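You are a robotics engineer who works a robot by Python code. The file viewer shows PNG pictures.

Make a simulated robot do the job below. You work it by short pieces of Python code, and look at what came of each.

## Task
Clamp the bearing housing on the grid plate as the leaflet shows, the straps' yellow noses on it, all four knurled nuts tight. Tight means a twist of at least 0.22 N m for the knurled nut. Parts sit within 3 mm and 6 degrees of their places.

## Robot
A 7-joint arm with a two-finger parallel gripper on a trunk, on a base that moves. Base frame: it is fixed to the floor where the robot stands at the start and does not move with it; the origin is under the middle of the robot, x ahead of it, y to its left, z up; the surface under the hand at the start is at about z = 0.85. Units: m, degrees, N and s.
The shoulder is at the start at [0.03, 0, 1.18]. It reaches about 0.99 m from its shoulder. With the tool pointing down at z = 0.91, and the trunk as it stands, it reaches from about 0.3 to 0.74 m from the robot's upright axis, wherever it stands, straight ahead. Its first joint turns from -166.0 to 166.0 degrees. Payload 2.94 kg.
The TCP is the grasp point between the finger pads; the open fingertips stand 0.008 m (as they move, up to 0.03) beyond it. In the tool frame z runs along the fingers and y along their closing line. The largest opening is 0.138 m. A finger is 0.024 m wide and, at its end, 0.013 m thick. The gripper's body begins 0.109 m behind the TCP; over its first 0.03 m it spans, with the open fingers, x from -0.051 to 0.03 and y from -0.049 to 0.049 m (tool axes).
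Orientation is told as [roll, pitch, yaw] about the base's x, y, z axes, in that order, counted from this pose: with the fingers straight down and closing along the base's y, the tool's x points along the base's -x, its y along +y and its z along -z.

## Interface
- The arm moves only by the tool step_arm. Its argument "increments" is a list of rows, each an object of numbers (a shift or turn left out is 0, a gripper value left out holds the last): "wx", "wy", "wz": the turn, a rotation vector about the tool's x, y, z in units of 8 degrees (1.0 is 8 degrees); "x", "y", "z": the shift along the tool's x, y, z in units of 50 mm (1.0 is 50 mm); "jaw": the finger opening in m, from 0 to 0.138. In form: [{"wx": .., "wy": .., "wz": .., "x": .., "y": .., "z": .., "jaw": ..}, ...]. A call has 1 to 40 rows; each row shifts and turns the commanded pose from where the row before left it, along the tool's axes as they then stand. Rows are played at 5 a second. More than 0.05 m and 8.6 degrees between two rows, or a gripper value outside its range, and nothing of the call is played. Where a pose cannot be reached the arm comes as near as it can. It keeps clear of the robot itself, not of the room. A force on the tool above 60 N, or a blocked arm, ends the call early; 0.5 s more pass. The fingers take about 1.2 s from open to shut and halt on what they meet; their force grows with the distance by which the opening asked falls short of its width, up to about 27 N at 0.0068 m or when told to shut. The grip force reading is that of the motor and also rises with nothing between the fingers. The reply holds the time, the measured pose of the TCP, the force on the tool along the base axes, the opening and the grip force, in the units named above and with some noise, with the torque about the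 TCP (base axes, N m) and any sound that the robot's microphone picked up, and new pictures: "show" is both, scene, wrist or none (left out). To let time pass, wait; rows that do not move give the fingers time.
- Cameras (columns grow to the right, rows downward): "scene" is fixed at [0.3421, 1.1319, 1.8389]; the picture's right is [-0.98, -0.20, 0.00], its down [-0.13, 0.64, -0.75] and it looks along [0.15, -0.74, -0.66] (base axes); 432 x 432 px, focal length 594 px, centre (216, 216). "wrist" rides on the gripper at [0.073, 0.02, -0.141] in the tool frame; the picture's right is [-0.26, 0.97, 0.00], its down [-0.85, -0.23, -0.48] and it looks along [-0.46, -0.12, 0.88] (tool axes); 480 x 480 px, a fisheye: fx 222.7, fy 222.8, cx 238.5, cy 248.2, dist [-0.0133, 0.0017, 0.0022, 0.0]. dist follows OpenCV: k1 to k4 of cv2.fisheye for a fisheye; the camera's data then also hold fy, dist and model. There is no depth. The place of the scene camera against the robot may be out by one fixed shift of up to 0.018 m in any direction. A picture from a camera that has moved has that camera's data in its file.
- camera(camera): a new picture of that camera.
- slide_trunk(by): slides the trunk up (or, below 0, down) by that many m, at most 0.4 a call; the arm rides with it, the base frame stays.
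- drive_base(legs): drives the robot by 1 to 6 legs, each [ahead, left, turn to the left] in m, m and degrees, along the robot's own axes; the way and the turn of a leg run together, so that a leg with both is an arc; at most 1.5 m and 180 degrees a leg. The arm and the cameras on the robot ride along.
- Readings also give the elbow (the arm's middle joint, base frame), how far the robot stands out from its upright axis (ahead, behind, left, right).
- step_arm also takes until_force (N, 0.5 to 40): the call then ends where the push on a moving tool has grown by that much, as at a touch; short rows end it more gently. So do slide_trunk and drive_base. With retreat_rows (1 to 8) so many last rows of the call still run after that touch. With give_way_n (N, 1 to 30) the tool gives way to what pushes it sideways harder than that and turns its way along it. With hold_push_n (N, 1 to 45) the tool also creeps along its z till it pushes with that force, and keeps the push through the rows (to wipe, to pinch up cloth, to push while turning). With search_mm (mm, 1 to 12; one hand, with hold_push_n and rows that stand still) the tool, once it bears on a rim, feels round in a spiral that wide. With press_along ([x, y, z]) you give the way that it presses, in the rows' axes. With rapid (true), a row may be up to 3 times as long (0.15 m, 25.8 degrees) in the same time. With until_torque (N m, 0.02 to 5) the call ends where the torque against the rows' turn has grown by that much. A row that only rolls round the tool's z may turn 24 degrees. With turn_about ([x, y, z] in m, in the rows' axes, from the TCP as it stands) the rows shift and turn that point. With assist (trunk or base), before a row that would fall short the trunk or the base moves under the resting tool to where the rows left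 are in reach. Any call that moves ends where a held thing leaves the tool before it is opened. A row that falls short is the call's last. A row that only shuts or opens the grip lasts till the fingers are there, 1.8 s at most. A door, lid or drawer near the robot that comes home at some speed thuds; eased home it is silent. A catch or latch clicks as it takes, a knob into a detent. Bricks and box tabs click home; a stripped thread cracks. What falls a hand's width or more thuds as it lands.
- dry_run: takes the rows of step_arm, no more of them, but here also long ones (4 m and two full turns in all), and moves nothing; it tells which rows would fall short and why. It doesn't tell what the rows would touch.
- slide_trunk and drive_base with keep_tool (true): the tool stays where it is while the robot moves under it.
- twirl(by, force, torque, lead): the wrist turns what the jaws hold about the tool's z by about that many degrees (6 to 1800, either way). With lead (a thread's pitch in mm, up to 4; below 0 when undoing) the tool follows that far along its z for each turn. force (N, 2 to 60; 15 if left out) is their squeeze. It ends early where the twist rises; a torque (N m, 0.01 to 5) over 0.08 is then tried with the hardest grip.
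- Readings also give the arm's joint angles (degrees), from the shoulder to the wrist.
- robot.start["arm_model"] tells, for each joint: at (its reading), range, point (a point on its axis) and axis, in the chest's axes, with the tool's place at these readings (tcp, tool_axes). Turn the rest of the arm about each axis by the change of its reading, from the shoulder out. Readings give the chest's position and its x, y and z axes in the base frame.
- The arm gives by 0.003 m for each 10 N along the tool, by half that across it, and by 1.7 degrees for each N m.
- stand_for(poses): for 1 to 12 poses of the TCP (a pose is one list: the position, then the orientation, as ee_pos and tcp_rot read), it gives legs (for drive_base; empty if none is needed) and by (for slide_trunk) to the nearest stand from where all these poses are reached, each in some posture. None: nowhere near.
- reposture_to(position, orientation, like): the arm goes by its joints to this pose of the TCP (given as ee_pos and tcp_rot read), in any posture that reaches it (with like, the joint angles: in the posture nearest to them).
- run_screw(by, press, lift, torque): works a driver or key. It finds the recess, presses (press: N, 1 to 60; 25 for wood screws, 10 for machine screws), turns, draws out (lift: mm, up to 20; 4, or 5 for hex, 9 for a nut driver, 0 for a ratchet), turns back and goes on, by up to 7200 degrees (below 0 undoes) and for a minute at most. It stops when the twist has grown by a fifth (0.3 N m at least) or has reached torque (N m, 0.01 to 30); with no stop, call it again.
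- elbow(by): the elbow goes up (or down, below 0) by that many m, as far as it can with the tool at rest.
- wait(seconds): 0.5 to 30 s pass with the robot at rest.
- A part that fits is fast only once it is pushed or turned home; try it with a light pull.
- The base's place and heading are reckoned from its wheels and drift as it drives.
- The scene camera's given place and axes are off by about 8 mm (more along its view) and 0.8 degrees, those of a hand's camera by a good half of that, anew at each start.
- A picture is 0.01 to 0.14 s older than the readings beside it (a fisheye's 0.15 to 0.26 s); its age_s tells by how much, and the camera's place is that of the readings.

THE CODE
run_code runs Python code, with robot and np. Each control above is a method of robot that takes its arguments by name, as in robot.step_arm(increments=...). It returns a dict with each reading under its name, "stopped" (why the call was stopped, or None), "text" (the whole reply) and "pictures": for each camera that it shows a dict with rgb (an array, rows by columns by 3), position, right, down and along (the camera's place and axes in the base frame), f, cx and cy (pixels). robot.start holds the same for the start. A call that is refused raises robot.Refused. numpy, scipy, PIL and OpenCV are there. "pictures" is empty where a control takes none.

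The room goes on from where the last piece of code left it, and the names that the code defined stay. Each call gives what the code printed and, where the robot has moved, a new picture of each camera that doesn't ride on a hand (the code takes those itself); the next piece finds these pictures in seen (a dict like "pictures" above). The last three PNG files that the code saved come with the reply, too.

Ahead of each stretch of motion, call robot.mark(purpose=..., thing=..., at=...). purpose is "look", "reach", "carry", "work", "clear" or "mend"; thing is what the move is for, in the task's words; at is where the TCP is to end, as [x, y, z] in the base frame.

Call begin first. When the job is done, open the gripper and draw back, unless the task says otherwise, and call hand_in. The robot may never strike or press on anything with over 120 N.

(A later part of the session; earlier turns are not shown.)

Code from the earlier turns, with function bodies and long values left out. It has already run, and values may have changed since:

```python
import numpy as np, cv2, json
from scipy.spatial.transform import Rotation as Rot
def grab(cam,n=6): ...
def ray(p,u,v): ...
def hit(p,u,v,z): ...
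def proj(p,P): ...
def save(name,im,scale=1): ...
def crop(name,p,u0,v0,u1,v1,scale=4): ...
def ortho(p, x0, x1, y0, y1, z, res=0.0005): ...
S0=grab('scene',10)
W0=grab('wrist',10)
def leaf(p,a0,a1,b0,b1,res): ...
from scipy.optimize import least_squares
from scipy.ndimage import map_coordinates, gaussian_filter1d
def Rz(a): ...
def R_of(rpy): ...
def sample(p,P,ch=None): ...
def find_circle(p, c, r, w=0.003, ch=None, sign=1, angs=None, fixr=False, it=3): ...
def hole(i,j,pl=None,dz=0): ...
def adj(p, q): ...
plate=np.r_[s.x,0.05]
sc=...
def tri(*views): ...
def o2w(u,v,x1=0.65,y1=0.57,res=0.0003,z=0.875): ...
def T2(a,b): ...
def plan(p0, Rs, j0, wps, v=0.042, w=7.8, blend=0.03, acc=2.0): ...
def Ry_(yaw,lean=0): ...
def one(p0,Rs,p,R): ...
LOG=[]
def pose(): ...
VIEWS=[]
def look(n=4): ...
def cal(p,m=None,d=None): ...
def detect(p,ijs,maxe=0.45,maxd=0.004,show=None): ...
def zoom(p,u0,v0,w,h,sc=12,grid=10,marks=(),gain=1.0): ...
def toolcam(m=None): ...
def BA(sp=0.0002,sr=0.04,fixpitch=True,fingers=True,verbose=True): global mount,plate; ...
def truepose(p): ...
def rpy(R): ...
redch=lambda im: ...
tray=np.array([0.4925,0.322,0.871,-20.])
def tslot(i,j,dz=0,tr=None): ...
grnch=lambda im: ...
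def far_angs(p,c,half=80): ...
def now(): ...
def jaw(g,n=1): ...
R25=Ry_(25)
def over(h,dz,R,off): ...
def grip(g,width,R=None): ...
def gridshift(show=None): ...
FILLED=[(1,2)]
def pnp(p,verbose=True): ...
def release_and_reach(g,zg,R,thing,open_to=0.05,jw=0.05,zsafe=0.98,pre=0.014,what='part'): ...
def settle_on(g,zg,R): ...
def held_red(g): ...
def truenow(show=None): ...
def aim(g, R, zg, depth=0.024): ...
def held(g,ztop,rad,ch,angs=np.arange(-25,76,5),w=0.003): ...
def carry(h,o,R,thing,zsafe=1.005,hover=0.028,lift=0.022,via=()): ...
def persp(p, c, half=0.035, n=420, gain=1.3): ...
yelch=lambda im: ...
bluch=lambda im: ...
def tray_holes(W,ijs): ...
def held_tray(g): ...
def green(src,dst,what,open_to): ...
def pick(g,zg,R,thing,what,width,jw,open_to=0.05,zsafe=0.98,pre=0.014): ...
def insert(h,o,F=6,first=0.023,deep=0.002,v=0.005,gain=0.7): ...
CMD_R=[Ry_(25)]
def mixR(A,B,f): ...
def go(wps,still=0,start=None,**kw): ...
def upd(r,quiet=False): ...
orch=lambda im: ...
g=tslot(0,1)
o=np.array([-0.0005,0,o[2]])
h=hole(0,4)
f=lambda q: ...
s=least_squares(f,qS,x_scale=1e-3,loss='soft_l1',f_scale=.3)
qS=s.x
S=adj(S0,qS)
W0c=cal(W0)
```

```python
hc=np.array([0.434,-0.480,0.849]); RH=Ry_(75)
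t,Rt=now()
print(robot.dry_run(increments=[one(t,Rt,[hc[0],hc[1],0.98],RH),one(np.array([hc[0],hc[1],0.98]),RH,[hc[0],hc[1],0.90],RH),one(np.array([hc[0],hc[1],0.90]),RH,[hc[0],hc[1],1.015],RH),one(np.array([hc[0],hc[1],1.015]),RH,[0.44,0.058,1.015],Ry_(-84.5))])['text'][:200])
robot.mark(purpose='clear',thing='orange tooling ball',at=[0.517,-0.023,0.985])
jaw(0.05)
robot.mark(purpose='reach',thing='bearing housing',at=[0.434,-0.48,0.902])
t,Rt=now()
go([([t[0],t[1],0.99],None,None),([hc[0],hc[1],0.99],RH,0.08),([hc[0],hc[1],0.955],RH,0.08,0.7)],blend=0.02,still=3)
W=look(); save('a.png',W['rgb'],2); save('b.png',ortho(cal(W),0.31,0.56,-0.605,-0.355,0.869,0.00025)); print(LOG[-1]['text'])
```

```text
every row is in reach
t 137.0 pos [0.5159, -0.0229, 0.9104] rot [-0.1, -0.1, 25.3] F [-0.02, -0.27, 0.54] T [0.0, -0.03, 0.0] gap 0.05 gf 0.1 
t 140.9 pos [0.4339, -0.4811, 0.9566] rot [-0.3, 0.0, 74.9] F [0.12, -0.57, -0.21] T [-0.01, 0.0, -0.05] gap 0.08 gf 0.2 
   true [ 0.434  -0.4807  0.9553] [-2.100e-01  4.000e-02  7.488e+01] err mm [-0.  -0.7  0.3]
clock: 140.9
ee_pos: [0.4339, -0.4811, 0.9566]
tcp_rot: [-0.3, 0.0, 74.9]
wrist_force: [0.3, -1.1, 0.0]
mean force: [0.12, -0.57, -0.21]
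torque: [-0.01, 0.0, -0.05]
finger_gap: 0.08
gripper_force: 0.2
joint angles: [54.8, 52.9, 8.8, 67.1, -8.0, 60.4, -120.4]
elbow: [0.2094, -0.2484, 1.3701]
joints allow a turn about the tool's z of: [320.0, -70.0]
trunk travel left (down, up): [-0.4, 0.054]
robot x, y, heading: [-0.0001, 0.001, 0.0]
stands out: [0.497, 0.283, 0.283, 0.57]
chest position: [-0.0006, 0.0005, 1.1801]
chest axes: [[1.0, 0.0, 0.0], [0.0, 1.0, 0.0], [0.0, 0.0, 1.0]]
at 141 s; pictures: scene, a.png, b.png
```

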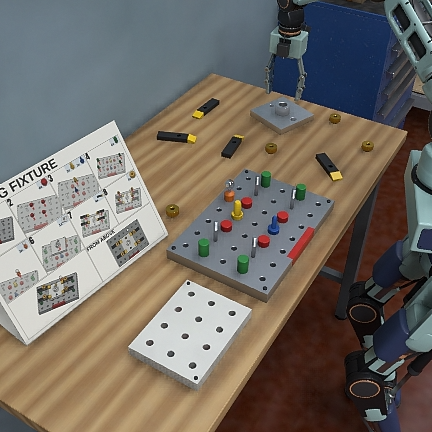

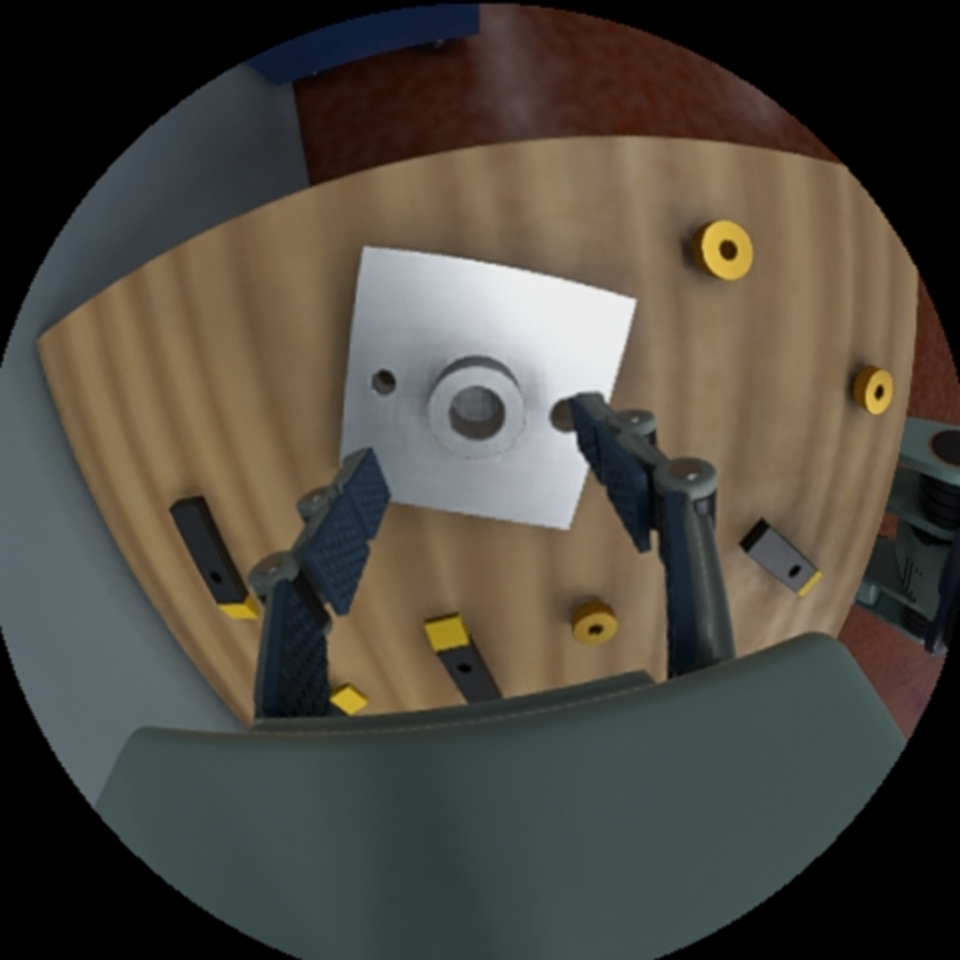

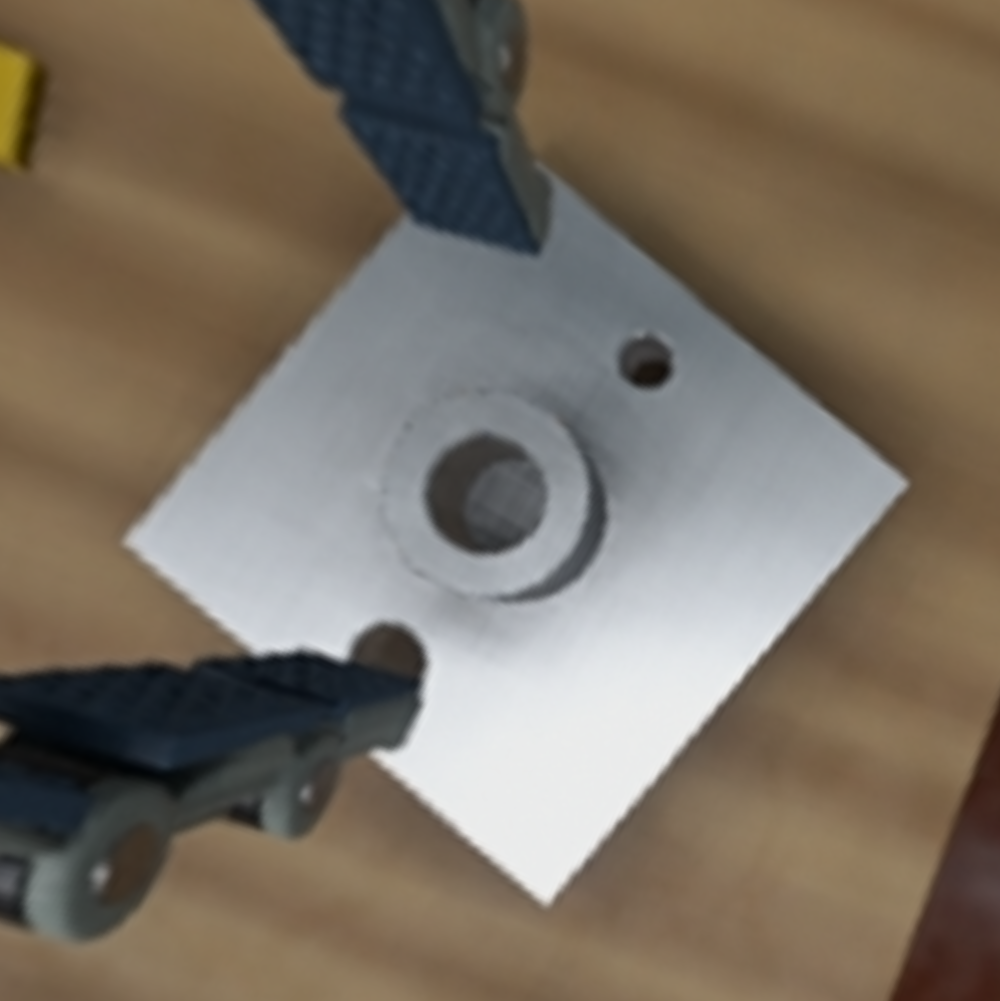

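```python
def fit_edges(q,segs_fn,x0,ch,w=0.004,it=3,prior=None,thr=None,ret=False):
    # segs_fn(x) -> points (N,3) and outward normals (N,3); the channel falls outward
    x=np.array(x0,float)
    for k in range(it):
        P,Nn=segs_fn(x); ss=np.linspace(-w,w,41)
        I=sample(q,P[:,None,:]+ss[None,:,None]*Nn[:,None,:],ch)
        G=-np.gradient(gaussian_filter1d(I,1.5,axis=1),axis=1); j=G[:,1:-1].argmax(1)+1; gm=G[np.arange(len(P)),j]
        keep=gm>(0.4*np.percentile(gm,75) if thr is None else thr)
        E=P+ss[j][:,None]*Nn; UV=proj(q,E); D=np.array([ray(q,*uv) for uv in UV]); O=np.array(q['position'])
        def f(xx):
            P2,N2=segs_fn(xx); H=O+D*((P2[:,2]-O[2])/D[:,2])[:,None]
            r=(((H-P2)*N2).sum(1)*1000)[keep]/0.25
            return r if prior is None else np.r_[r,prior(xx)]
        s=least_squares(f,x,x_scale=np.where(np.abs(x)>3,0.1,1e-3),loss='cauchy'); x=s.x; w=max(w*0.6,0.002)
    inl=np.abs(s.fun[:keep.sum()])<2
    print('   edges',keep.sum(),'inliers',inl.sum(),'rms mm',round(np.sqrt(np.mean(s.fun[:keep.sum()][inl]**2))*0.25,2))
    return (x,UV[keep][inl]) if ret else x
def hous_segs(x):
    c=np.array([x[0],x[1],x[2]]); P=[];Nn=[]
    for k in range(4):
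        Rk=Rz(x[3]+90*k)
        for s_ in np.linspace(-0.064,0.064,25): P.append(c+Rk@[0.07,s_,0]); Nn.append(Rk@[1,0,0])
    return np.array(P),np.array(Nn)
gray_wood=lambda im:im[...,2]-im[...,0]+0.3*im[...,2]
q=cal(W)
hx=fit_edges(q,hous_segs,[0.4316,-0.484,0.868,139.4],gray_wood); print(hx)
for sgn,rr in((1,0.010),(-1,0.007)):
    c0=hx[:3]+Rz(hx[3])@[0.05*sgn,0,0]; c,r_,e_=find_circle(q,c0,rr,w=0.002,angs=None if sgn<0 else np.arange(-80,80,10)); print(np.round((c-c0)*1e3,2),r_,e_)
for hb in(0.023,0.025,0.027):
    c0=hx[:3]+[0,0,hb]; c,r_,e_=find_circle(q,c0,0.013,w=0.002); print(hb,np.round((c-c0)*1e3,2),r_,e_)
```

```text
edges 86 inliers 85 rms mm 0.18
[  0.43213717  -0.48392989   0.86864542 139.2448329 ]
[ 0.64 -0.27  0.  ] 0.00946655073614222 0.14334281741115054
[-0.51  0.3   0.  ] 0.006610537844188115 0.18925032948444723
0.023 [0.48 1.2  0.  ] 0.013540682249180386 0.236327908659071
0.025 [0.16 0.66 0.  ] 0.013409299953575234 0.23402918609989423
0.027 [-0.18  0.1   0.  ] 0.013274891063519556 0.22661338350272878
at 141 s; pictures: none, as the robot has not moved
```

```python
WH=W
t,Rt=now()
go([([hx[0],hx[1],0.935],None,None),([hx[0],hx[1],0.9035],None,None,0.6)],still=2)
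W=look(); hx2=fit_edges(cal(W),hous_segs,hx,gray_wood); t,Rt=truepose(W); print(hx2,np.round(Rt.T@(hx2[:3]-t)*1e3,2))
save('a.png',W['rgb'],2)
```

```text
t 142.1 pos [0.4314, -0.4851, 0.904] rot [-0.3, 0.0, 74.9] F [-0.51, 0.44, -0.48] T [0.0, 0.01, -0.02] gap 0.08 gf 0.1 
   true [ 0.4303 -0.4833  0.903 ] [-1.200e-01 -7.000e-02  7.491e+01] err mm [-1.9  0.6 -0.5]
   edges 80 inliers 80 rms mm 0.15
[  0.43074938  -0.48213551   0.86834243 139.30046122] [-1.25 -0.08 34.69]
at 142 s; pictures: scene, a.png
```

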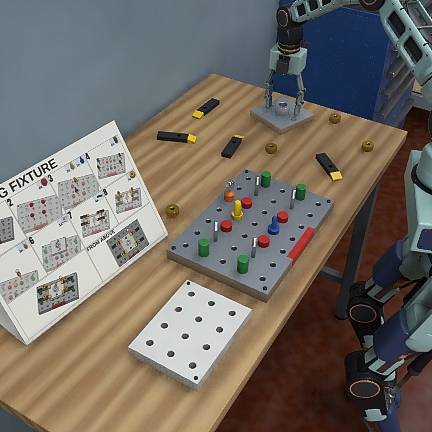

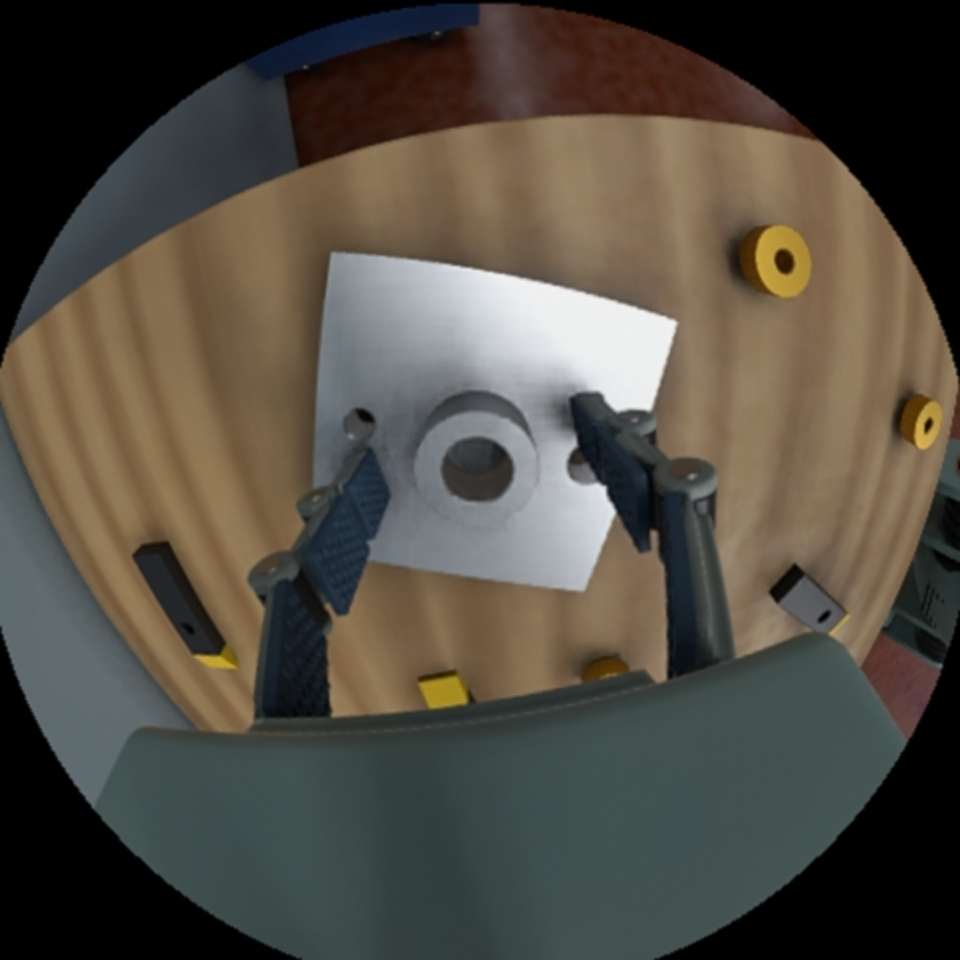

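```python
WH2=W
jaw(0.0,2)
W=look(); hx3=fit_edges(cal(W),hous_segs,hx2,gray_wood); t,Rt=truepose(W); print(hx3,np.round(Rt.T@(hx3[:3]-t)*1e3,2),hx3[3]-rpy(Rt)[2])
oH=Rt.T@(hx3[:3]-t); RHt=Rt.T@Rz(hx3[3])
robot.mark(purpose='carry',thing='bearing housing',at=[0.44,0.058,0.945])
go([(t+[0,0,0.02],None,None,0.35),([t[0],t[1],1.012],None,None)],still=2)
W=look(); t,Rt=truepose(W); c0=t+Rt@oH
hx4=fit_edges(cal(W),hous_segs,np.r_[c0,hx3[3]],gray_wood); print(hx4,np.round(Rt.T@(hx4[:3]-t)*1e3,2),hx4[3]-rpy(Rt)[2])
WH3=W; save('a.png',W['rgb'],2)
```

```text
t 143.3 pos [0.4316, -0.4851, 0.904] rot [-0.2, 0.0, 74.8] F [0.33, -0.73, 0.28] T [-0.06, -0.2, 0.0] gap 0.0454 gf 27.2 
   edges 82 inliers 81 rms mm 0.14
[  0.43170335  -0.48265201   0.86681384 139.31099911] [-1.23 -0.11 35.28] 64.44327760392731
t 145.6 pos [0.4304, -0.485, 1.0131] rot [-0.1, 0.0, 74.8] F [0.04, 0.33, -10.88] T [-0.01, -0.02, -0.02] gap 0.0454 gf 26.5 
   true [ 0.4294 -0.4848  1.0133] [-0.14  0.15 74.88] err mm [-1.8 -1.2  1.3]
   edges 82 inliers 79 rms mm 0.15
[  0.42992774  -0.4836797    0.9777289  139.58578127] [-1.31 -0.13 35.53] 64.70573249237566
at 146 s; pictures: scene, a.png
```

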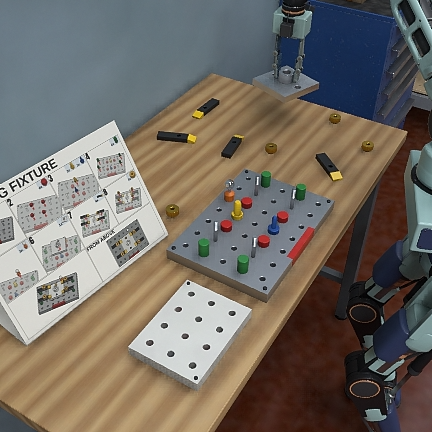

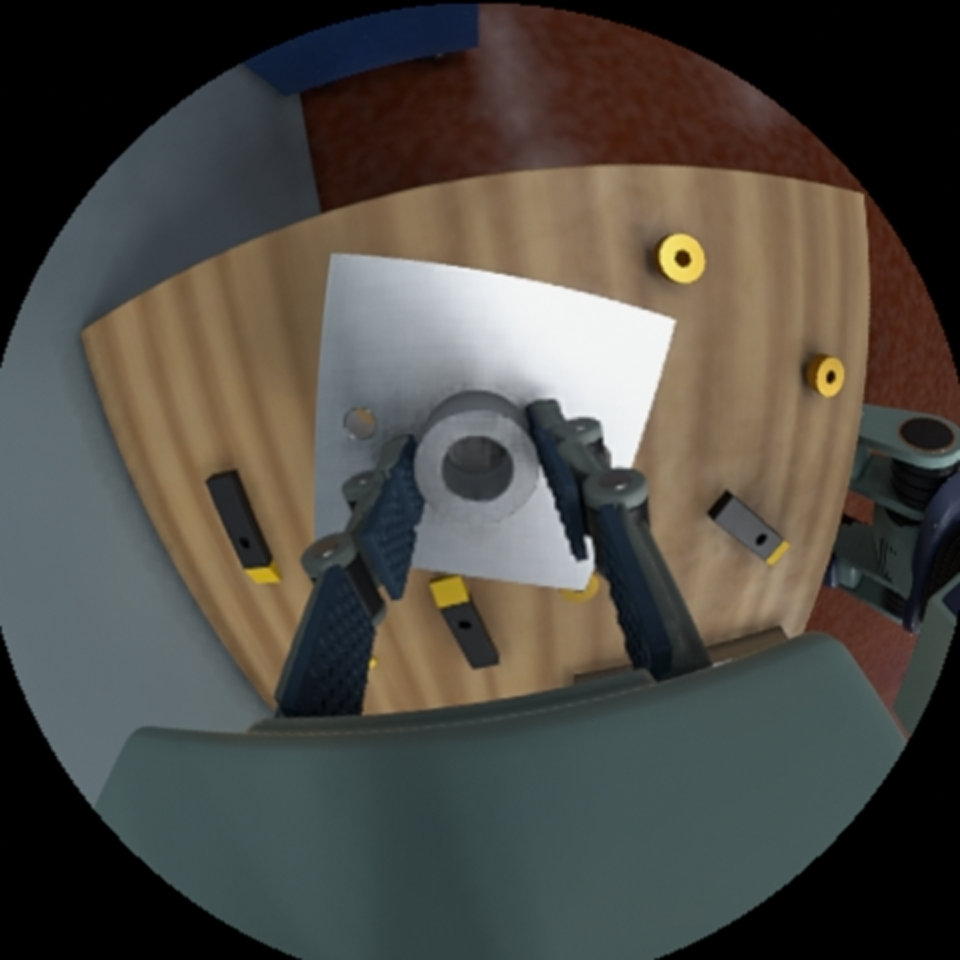

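```python
oH=Rt.T@(hx4[:3]-t); relyaw=hx4[3]-rpy(Rt)[2]
RP=Ry_(plate[3]-relyaw); hT=hole(2,3,dz=0.035)
fin=hT-RP@oH; print(fin,rpy(RP))
go([([fin[0],fin[1],1.012],RP,None),(fin+[0,0,0.043],RP,None,0.5)],still=3,w=7.0,blend=0.015)
W,t,Rt=truenow(show='a.png'); print(list(W.get('ob2',{})))
```

```text
[0.43994707 0.05970472 0.94475897] [  0.           0.         -84.68781234]
t 151.6 pos [0.4419, 0.0619, 0.9885] rot [0.0, -0.1, -84.9] F [0.12, -0.21, -11.29] T [0.02, -0.04, 0.01] gap 0.0444 gf 23.4 
   true [0.4408 0.0614 0.9894] [ -0.18  -0.17 -84.8 ] err mm [0.8 1.7 1.6]
   pnp n 8 mm [ 1.53  0.05 -0.87] deg [ 0.4  -0.2   0.55] rms px 0.09
[(0, 0), (0, 1), (0, 2), (2, 0), (2, 1), (4, 0), (4, 1), (4, 4)]
at 152 s; pictures: scene, a.png
```

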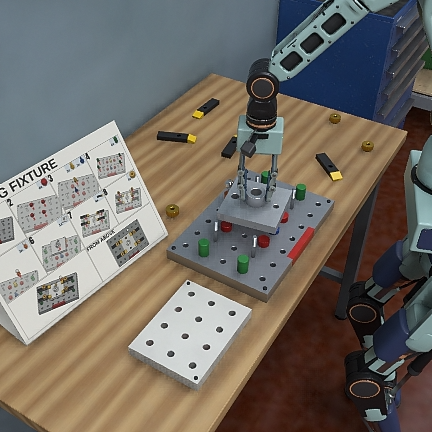

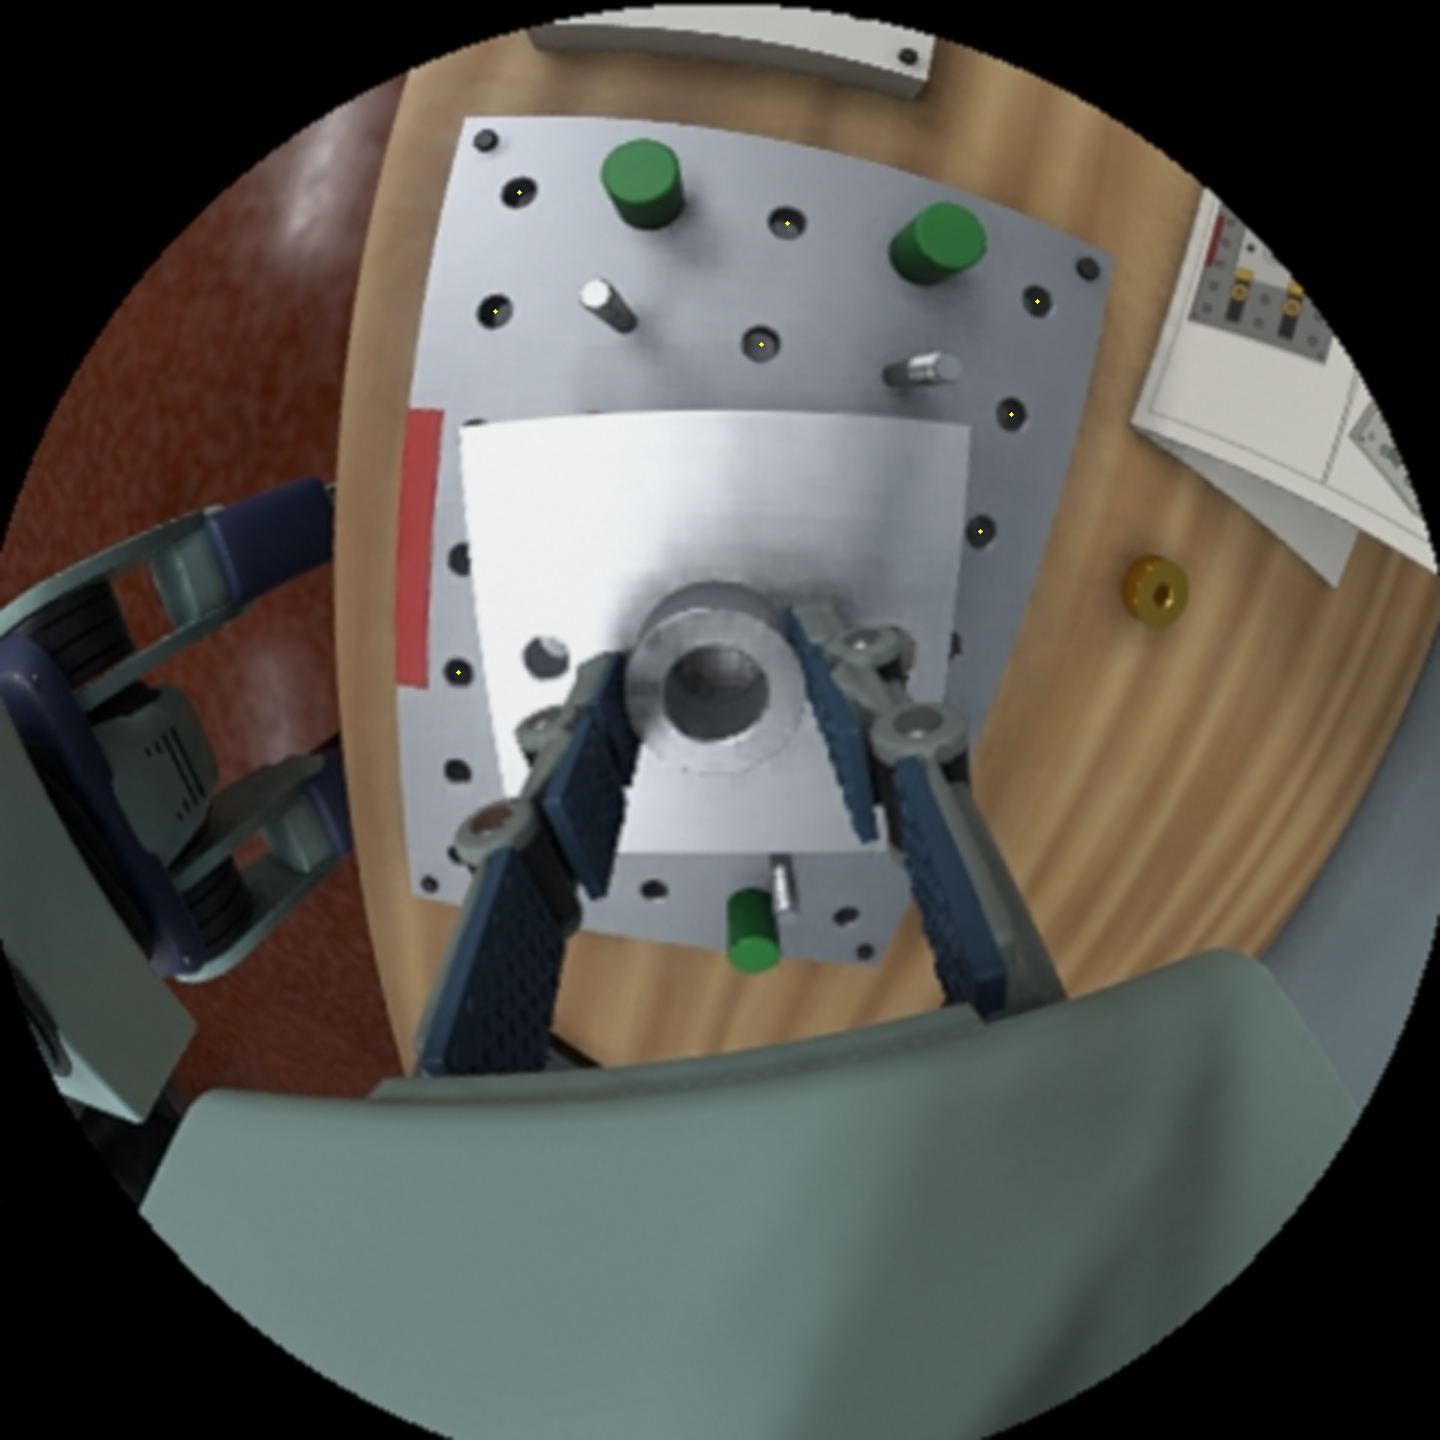

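```python
print(LOG[-1]['text'])
W=VIEWS[-1]; q=cal(W,None,W['d'])
save('a.png',ortho(q,0.30,0.58,-0.10,0.22,t[2]-0.0355,0.0003))
S1=grab('scene',4); crop('b.png',S1,190,150,320,280,8)
for uv in[(461,428),(970,427)]:
    print(np.round(hit(q,uv[0]/3-1/3,uv[1]/3-1/3,t[2]-0.0355)-t,4))
```

```text
clock: 151.6
ee_pos: [0.4419, 0.0619, 0.9885]
tcp_rot: [0.0, -0.1, -84.9]
wrist_force: [-0.6, 0.3, -9.8]
mean force: [0.12, -0.21, -11.29]
torque: [0.02, -0.04, 0.01]
finger_gap: 0.0444
gripper_force: 23.4
joint angles: [-19.4, 21.4, -12.5, 117.9, 6.5, 41.4, 87.7]
elbow: [0.1842, 0.0488, 1.5002]
joints allow a turn about the tool's z of: [130.0, -320.0]
trunk travel left (down, up): [-0.4, 0.054]
robot x, y, heading: [-0.0001, 0.001, 0.0]
stands out: [0.492, 0.283, 0.283, 0.283]
chest position: [0.0005, 0.0012, 1.18]
chest axes: [[1.0, 0.0, -0.0007], [0.0, 1.0, -0.0003], [0.0007, 0.0003, 1.0]]
[-0.0547  0.0777 -0.0355]
[ 0.0776  0.0564 -0.0355]
at 152 s; pictures: a.png, b.png
```

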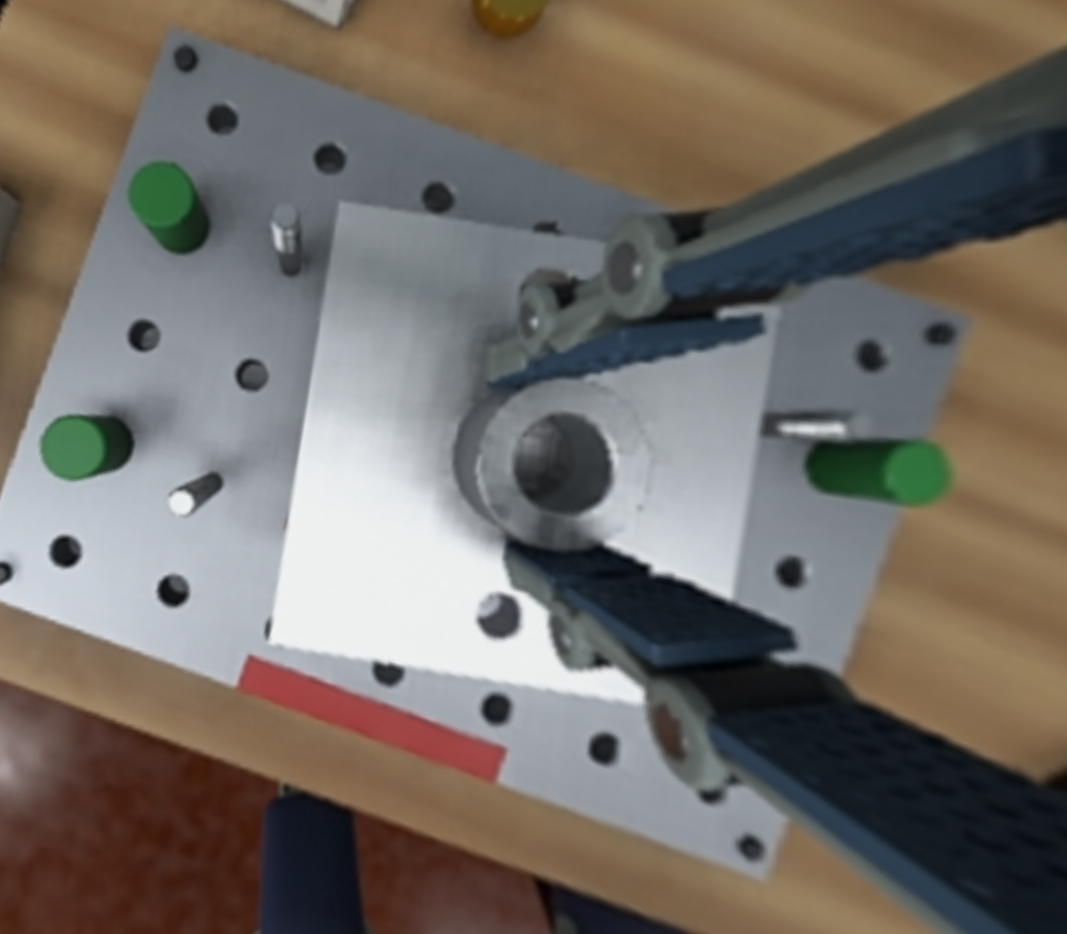

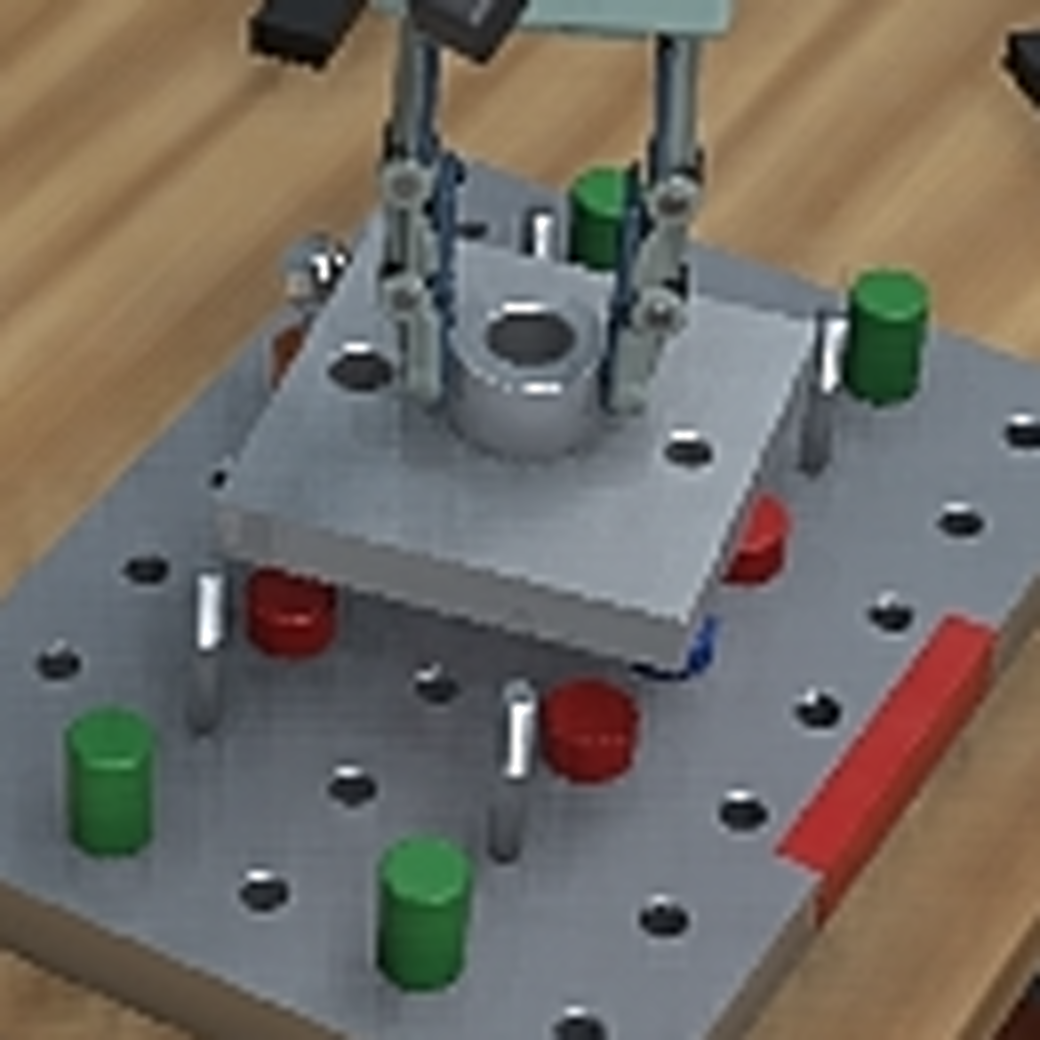

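```python
def Hpose(x): return x[:3],Rot.from_euler('xyz',[x[4],x[5],x[3]],degrees=True).as_matrix()
Sx=adj(S1,qS)
u3=lambda u,v:(u/3-1/3,v/3-1/3); s8=lambda u,v:(190+(u+.5)/8-.5,150+(v+.5)/8-.5)
ptsW=[([-0.07,0.07,0],u3(461,428)),([0.07,0.07,0],u3(970,427)),([-0.05,0,0],u3(547,657)),([0,0,0.026],u3(716,692))]
ptsS=[([-0.07,0.07,0],s8(690,620)),([0.07,0.07,0],s8(217,500)),([-0.07,-0.07,0],s8(815,320)),([-0.05,0,0],s8(688,448)),([0.05,0,0],s8(361,368)),([0,0,0.026],s8(529,334))]
edW=[(1,-0.07,u3(640,853)),(1,-0.07,u3(860,851)),(0,-0.07,u3(503,780)),(0,0.07,u3(944,690))]
def f(x,useS=1.):
    c,R=Hpose(x); out=[]
    for P,uv in ptsW: out+=list((proj(q,c+R@P)-uv)/0.4)
    for P,uv in ptsS: out+=list(useS*(proj(Sx,c+R@P)-uv)/0.6)
    for ax,val,uv in edW:
        d=R.T@ray(q,*uv); o_=R.T@(q['position']-c); H=o_-d*o_[2]/d[2]; out.append((H[ax]-val)/0.0004)
    return np.array(out)
for us in(1.,0.):
    s=least_squares(f,np.r_[t-[0,0,0.042],-9,0,0],x_scale=[1e-3]*3+[.1]*3,args=(us,)); x=s.x
    print(np.round(x,4),np.round(s.fun,1),'in tool',np.round(Rt.T@(x[:3]-t)*1e3,2))
print(t,rpy(Rt),hT)
```

```text
[ 0.4426  0.0597  0.946  -9.1384 -0.7209 -0.2198] [ 0.1 -0.5  0.1 -0.5 -0.2  1.8 -0.2  0.1 -0.7  0.1 -0.9  0.2  0.5  0.6
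 -0.1  0.4 -0.4  0.5 -0.5  1.4 -0.4  0.3  0.1  0. ] in tool [-1.99  0.06 42.45]
[ 0.4426  0.0597  0.9459 -9.1664 -0.7746 -0.2049] [ 0.5 -0.6  0.  -0.3 -0.1  1.6 -0.2 -0.2 -0.   0.  -0.   0.   0.   0.
 -0.   0.  -0.   0.  -0.   0.  -0.5  0.2  0.   0.2] in tool [-2.01  0.07 42.61]
[0.44227998 0.06149616 0.98850699] [ 5.86493231e-02  2.18300126e-01 -8.42513134e+01] [0.43994336 0.0583901  0.9092322 ]
at 152 s; pictures: none, as the robot has not moved
```

```python
robot.mark(purpose='mend',thing='bearing housing',at=[0.44,0.06,0.988])
oH=Rt.T@(x[:3]-t); dyaw=plate[3]-x[3]
Rn=Rz(dyaw)@Rt; tn=np.array([hT[0],hT[1],x[2]])-Rn@oH; tn[:2]=t[:2]+0.8*(tn[:2]-t[:2])
CMD_R[0]=Rt
go([(tn,Rn,None)],start=(t,Rt),w=3.0,still=3)
W,t,Rt=truenow(show='a.png'); q=cal(W,None,W['d'])
def hous_segs6(x):
    c,R=Hpose(x); P=[];Nn=[]
    for k in range(4):
        Rk=R@Rz(90*k)
        for s_ in np.linspace(-0.064,0.064,25): P.append(c+Rk@[0.07,s_,0]); Nn.append(Rk@[1,0,0])
    return np.array(P),np.array(Nn)
x0=np.r_[t+Rt@oH,plate[3],x[4],x[5]]
x2,UV=fit_edges(q,hous_segs6,x0,None,w=0.003,prior=lambda z:np.r_[(z[4:]-x0[4:])/0.5,(z[2]-x0[2])/0.002],ret=True)
print(np.round(x2,4),'rel',np.round((x2[:3]-hT)*1e3,1),x2[3]-plate[3],'in tool',np.round(Rt.T@(x2[:3]-t)*1e3,2))
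c0=x2[:3]+Hpose(x2)[1]@[-0.05,0,0]; c,r_,e_=find_circle(q,c0,0.0066,w=0.002); print('small hole vs pin',np.round((c-hole(3,3))*1e3,2),e_)
save('b.png',zoom(W,130,120,220,190,5,marks=UV))
```

```text
t 153.5 pos [0.4399, 0.0595, 0.9895] rot [0.0, 0.0, -95.6] F [0.11, -0.37, -11.1] T [0.0, -0.02, -0.04] gap 0.0444 gf 23.5 
   true [0.4396 0.0582 0.9877] [ 8.000e-02  2.000e-02 -9.551e+01] err mm [-0.8 -2.3 -0.8]
   pnp n 6 mm [-0.41  1.94 -0.19] deg [-0.05 -0.17 -0.08] rms px 0.06
   edges 77 inliers 75 rms mm 0.16
[  0.4389   0.0584   0.9456 -20.4068  -0.476   -0.5923] rel [-1.   0.1 36.4] -0.42472830913366977 in tool [-1.69 -0.31 41.92]
small hole vs pin [-0.38  0.71 70.88] 0.18222382019693698
at 154 s; pictures: scene, a.png, b.png
```

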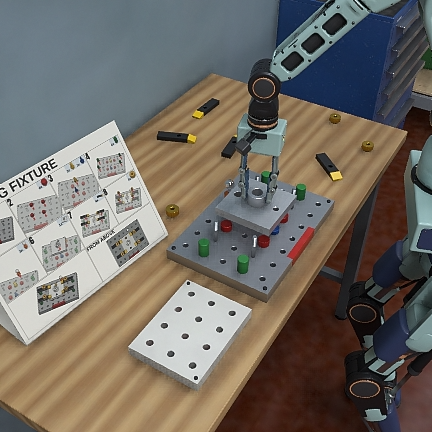

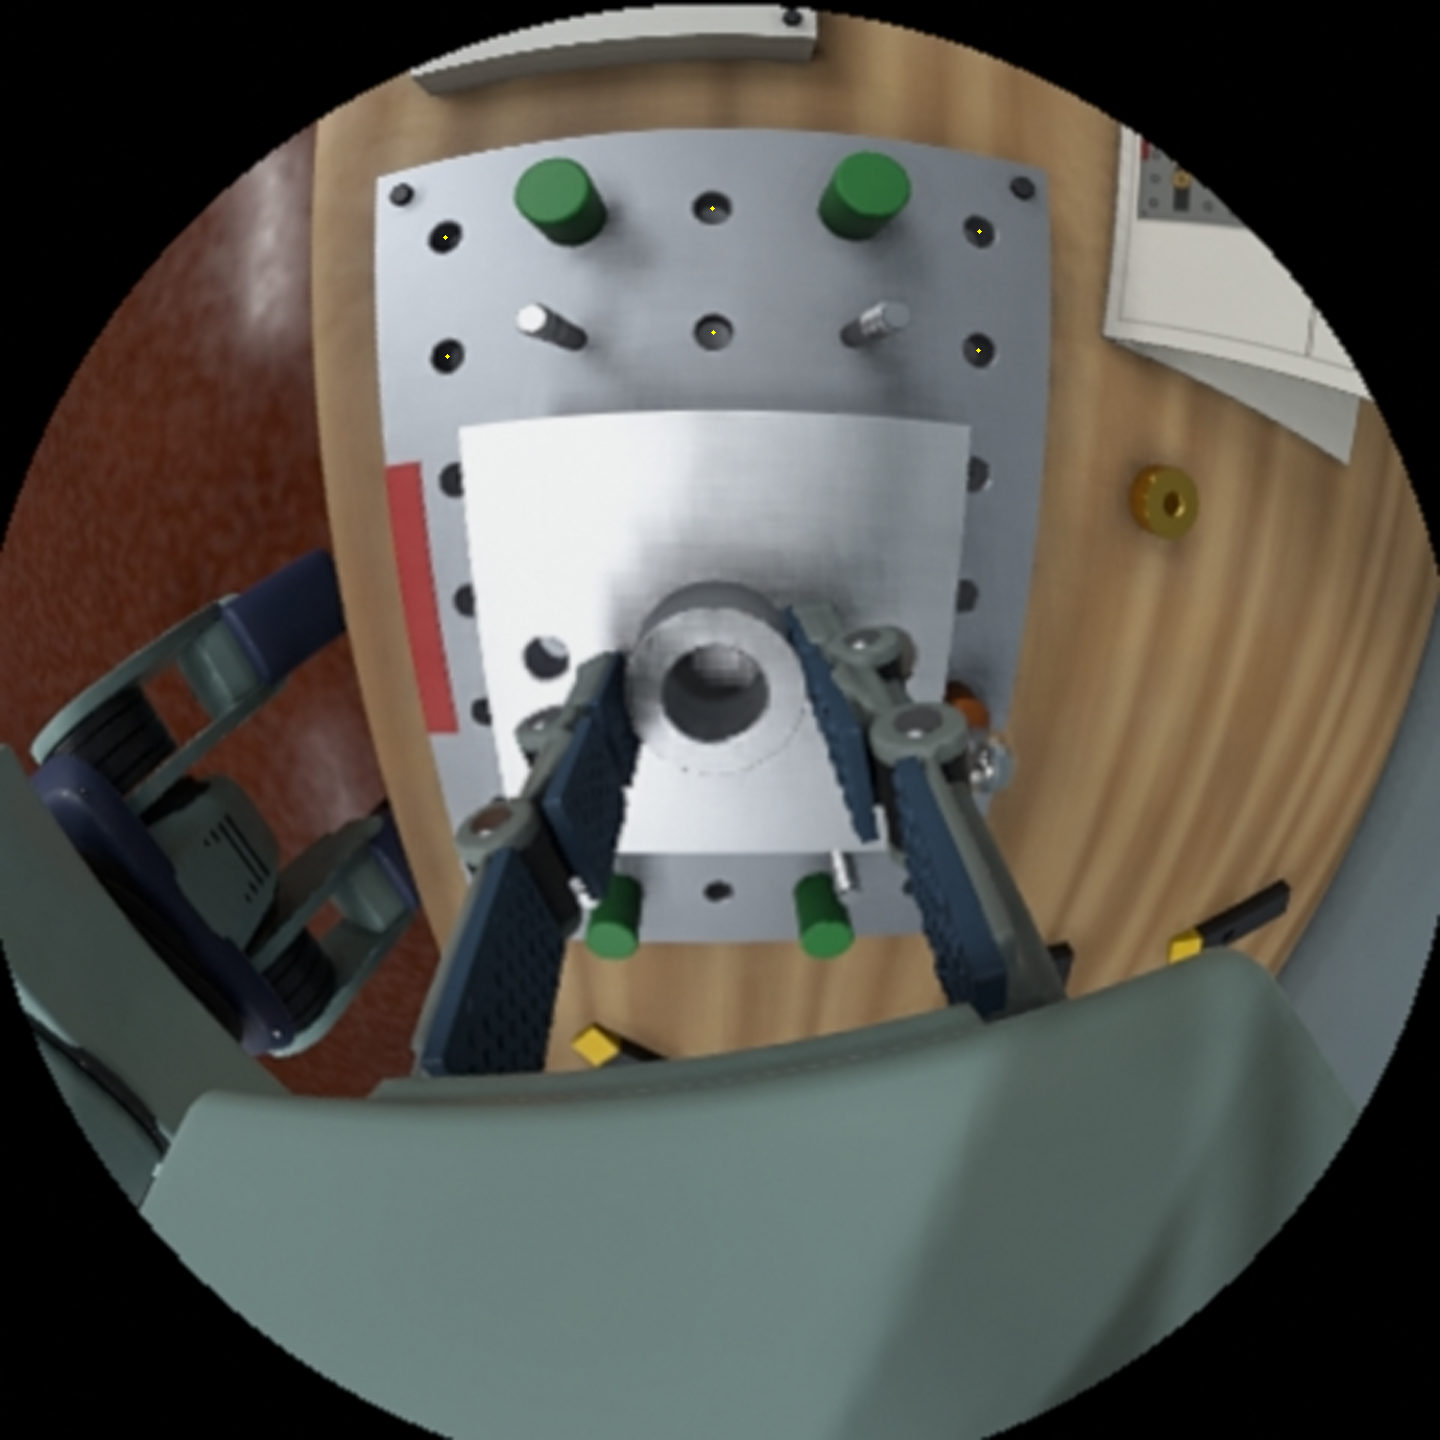

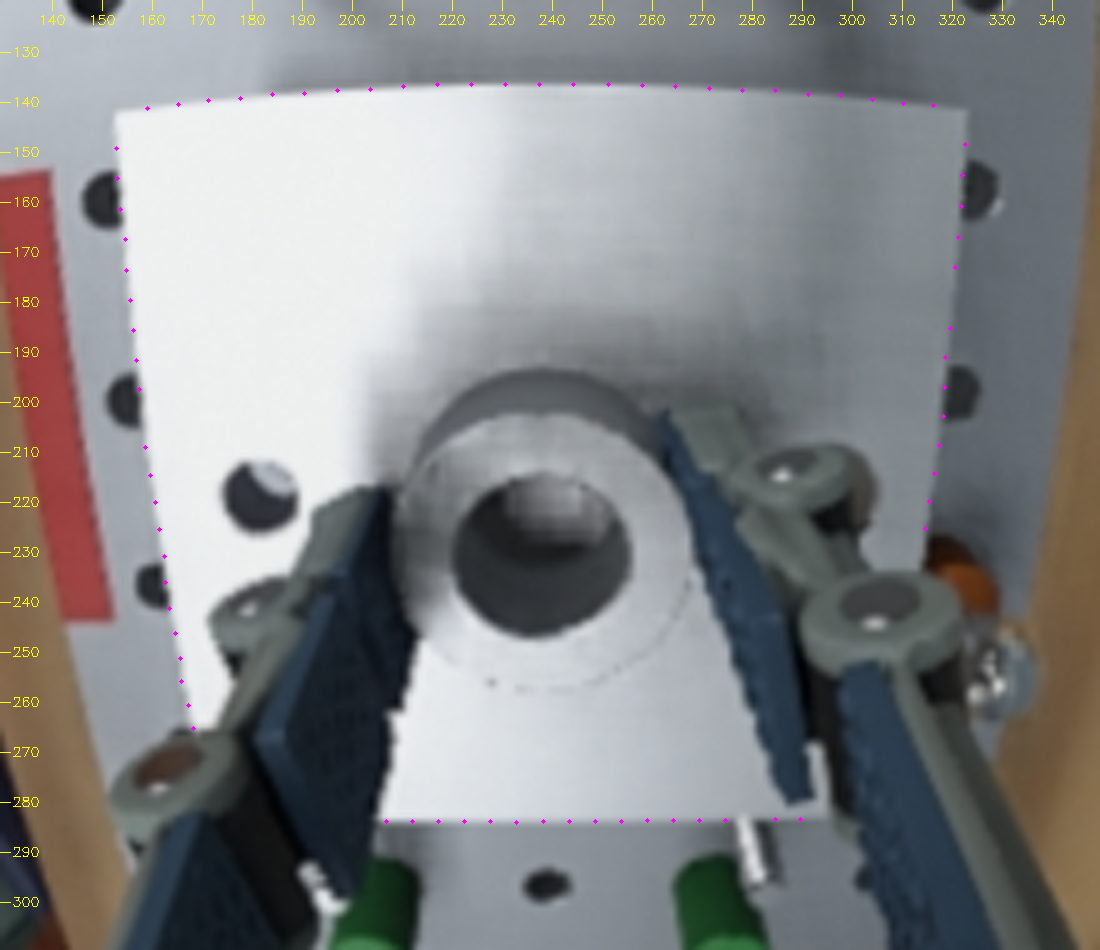

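```python
robot.mark(purpose='carry',thing='bearing housing',at=[0.44,0.06,0.951])
oH=Rt.T@(x2[:3]-t)
go([(t+[0.0005,0,-0.004],None,None),(t+[0.0005,0,-0.0405],None,None)],start=(t,now()[1]),v=0.004,until_force=15,blend=0.002)
W,t,Rt=truenow(); q=cal(W,None,W['d'])
x0=np.r_[t+Rt@oH,plate[3],0,0]
x3,UV=fit_edges(q,hous_segs6,x0,None,w=0.003,prior=lambda z:np.r_[(z[4:]-x0[4:])/0.5,(z[2]-x0[2])/0.002],ret=True)
print(np.round(x3,4),'rel',np.round((x3[:3]-hT)*1e3,1),x3[3]-plate[3],'in tool',np.round(Rt.T@(x3[:3]-t)*1e3,2))
save('a.png',W['rgb'],2); S1=grab('scene',4); crop('b.png',S1,190,150,320,280,8)
```

```text
t 156.7 pos [0.4402, 0.0593, 0.9542] rot [0.0, 0.0, -95.6] F [0.9, 0.8, -7.0] T [0.04, 0.04, -0.01] gap 0.0444 gf 23.1 STOP stopped in row 12: the force on the tool changed by as much as was ask
   true [0.4403 0.0591 0.954 ] [ 1.000e-02 -2.000e-02 -9.553e+01] err mm [ 0.6 -1.   7. ]
   pnp n 12 mm [ 0.31  0.45 -0.59] deg [ 0.11 -0.15  0.  ] rms px 0.11
   edges 77 inliers 76 rms mm 0.17
[  0.4403   0.058    0.911  -20.3792   0.4211   0.1005] rel [ 0.3 -0.4  1.8] -0.39709310327891245 in tool [-1.66 -0.31 42.39]
at 157 s; pictures: scene, a.png, b.png
```

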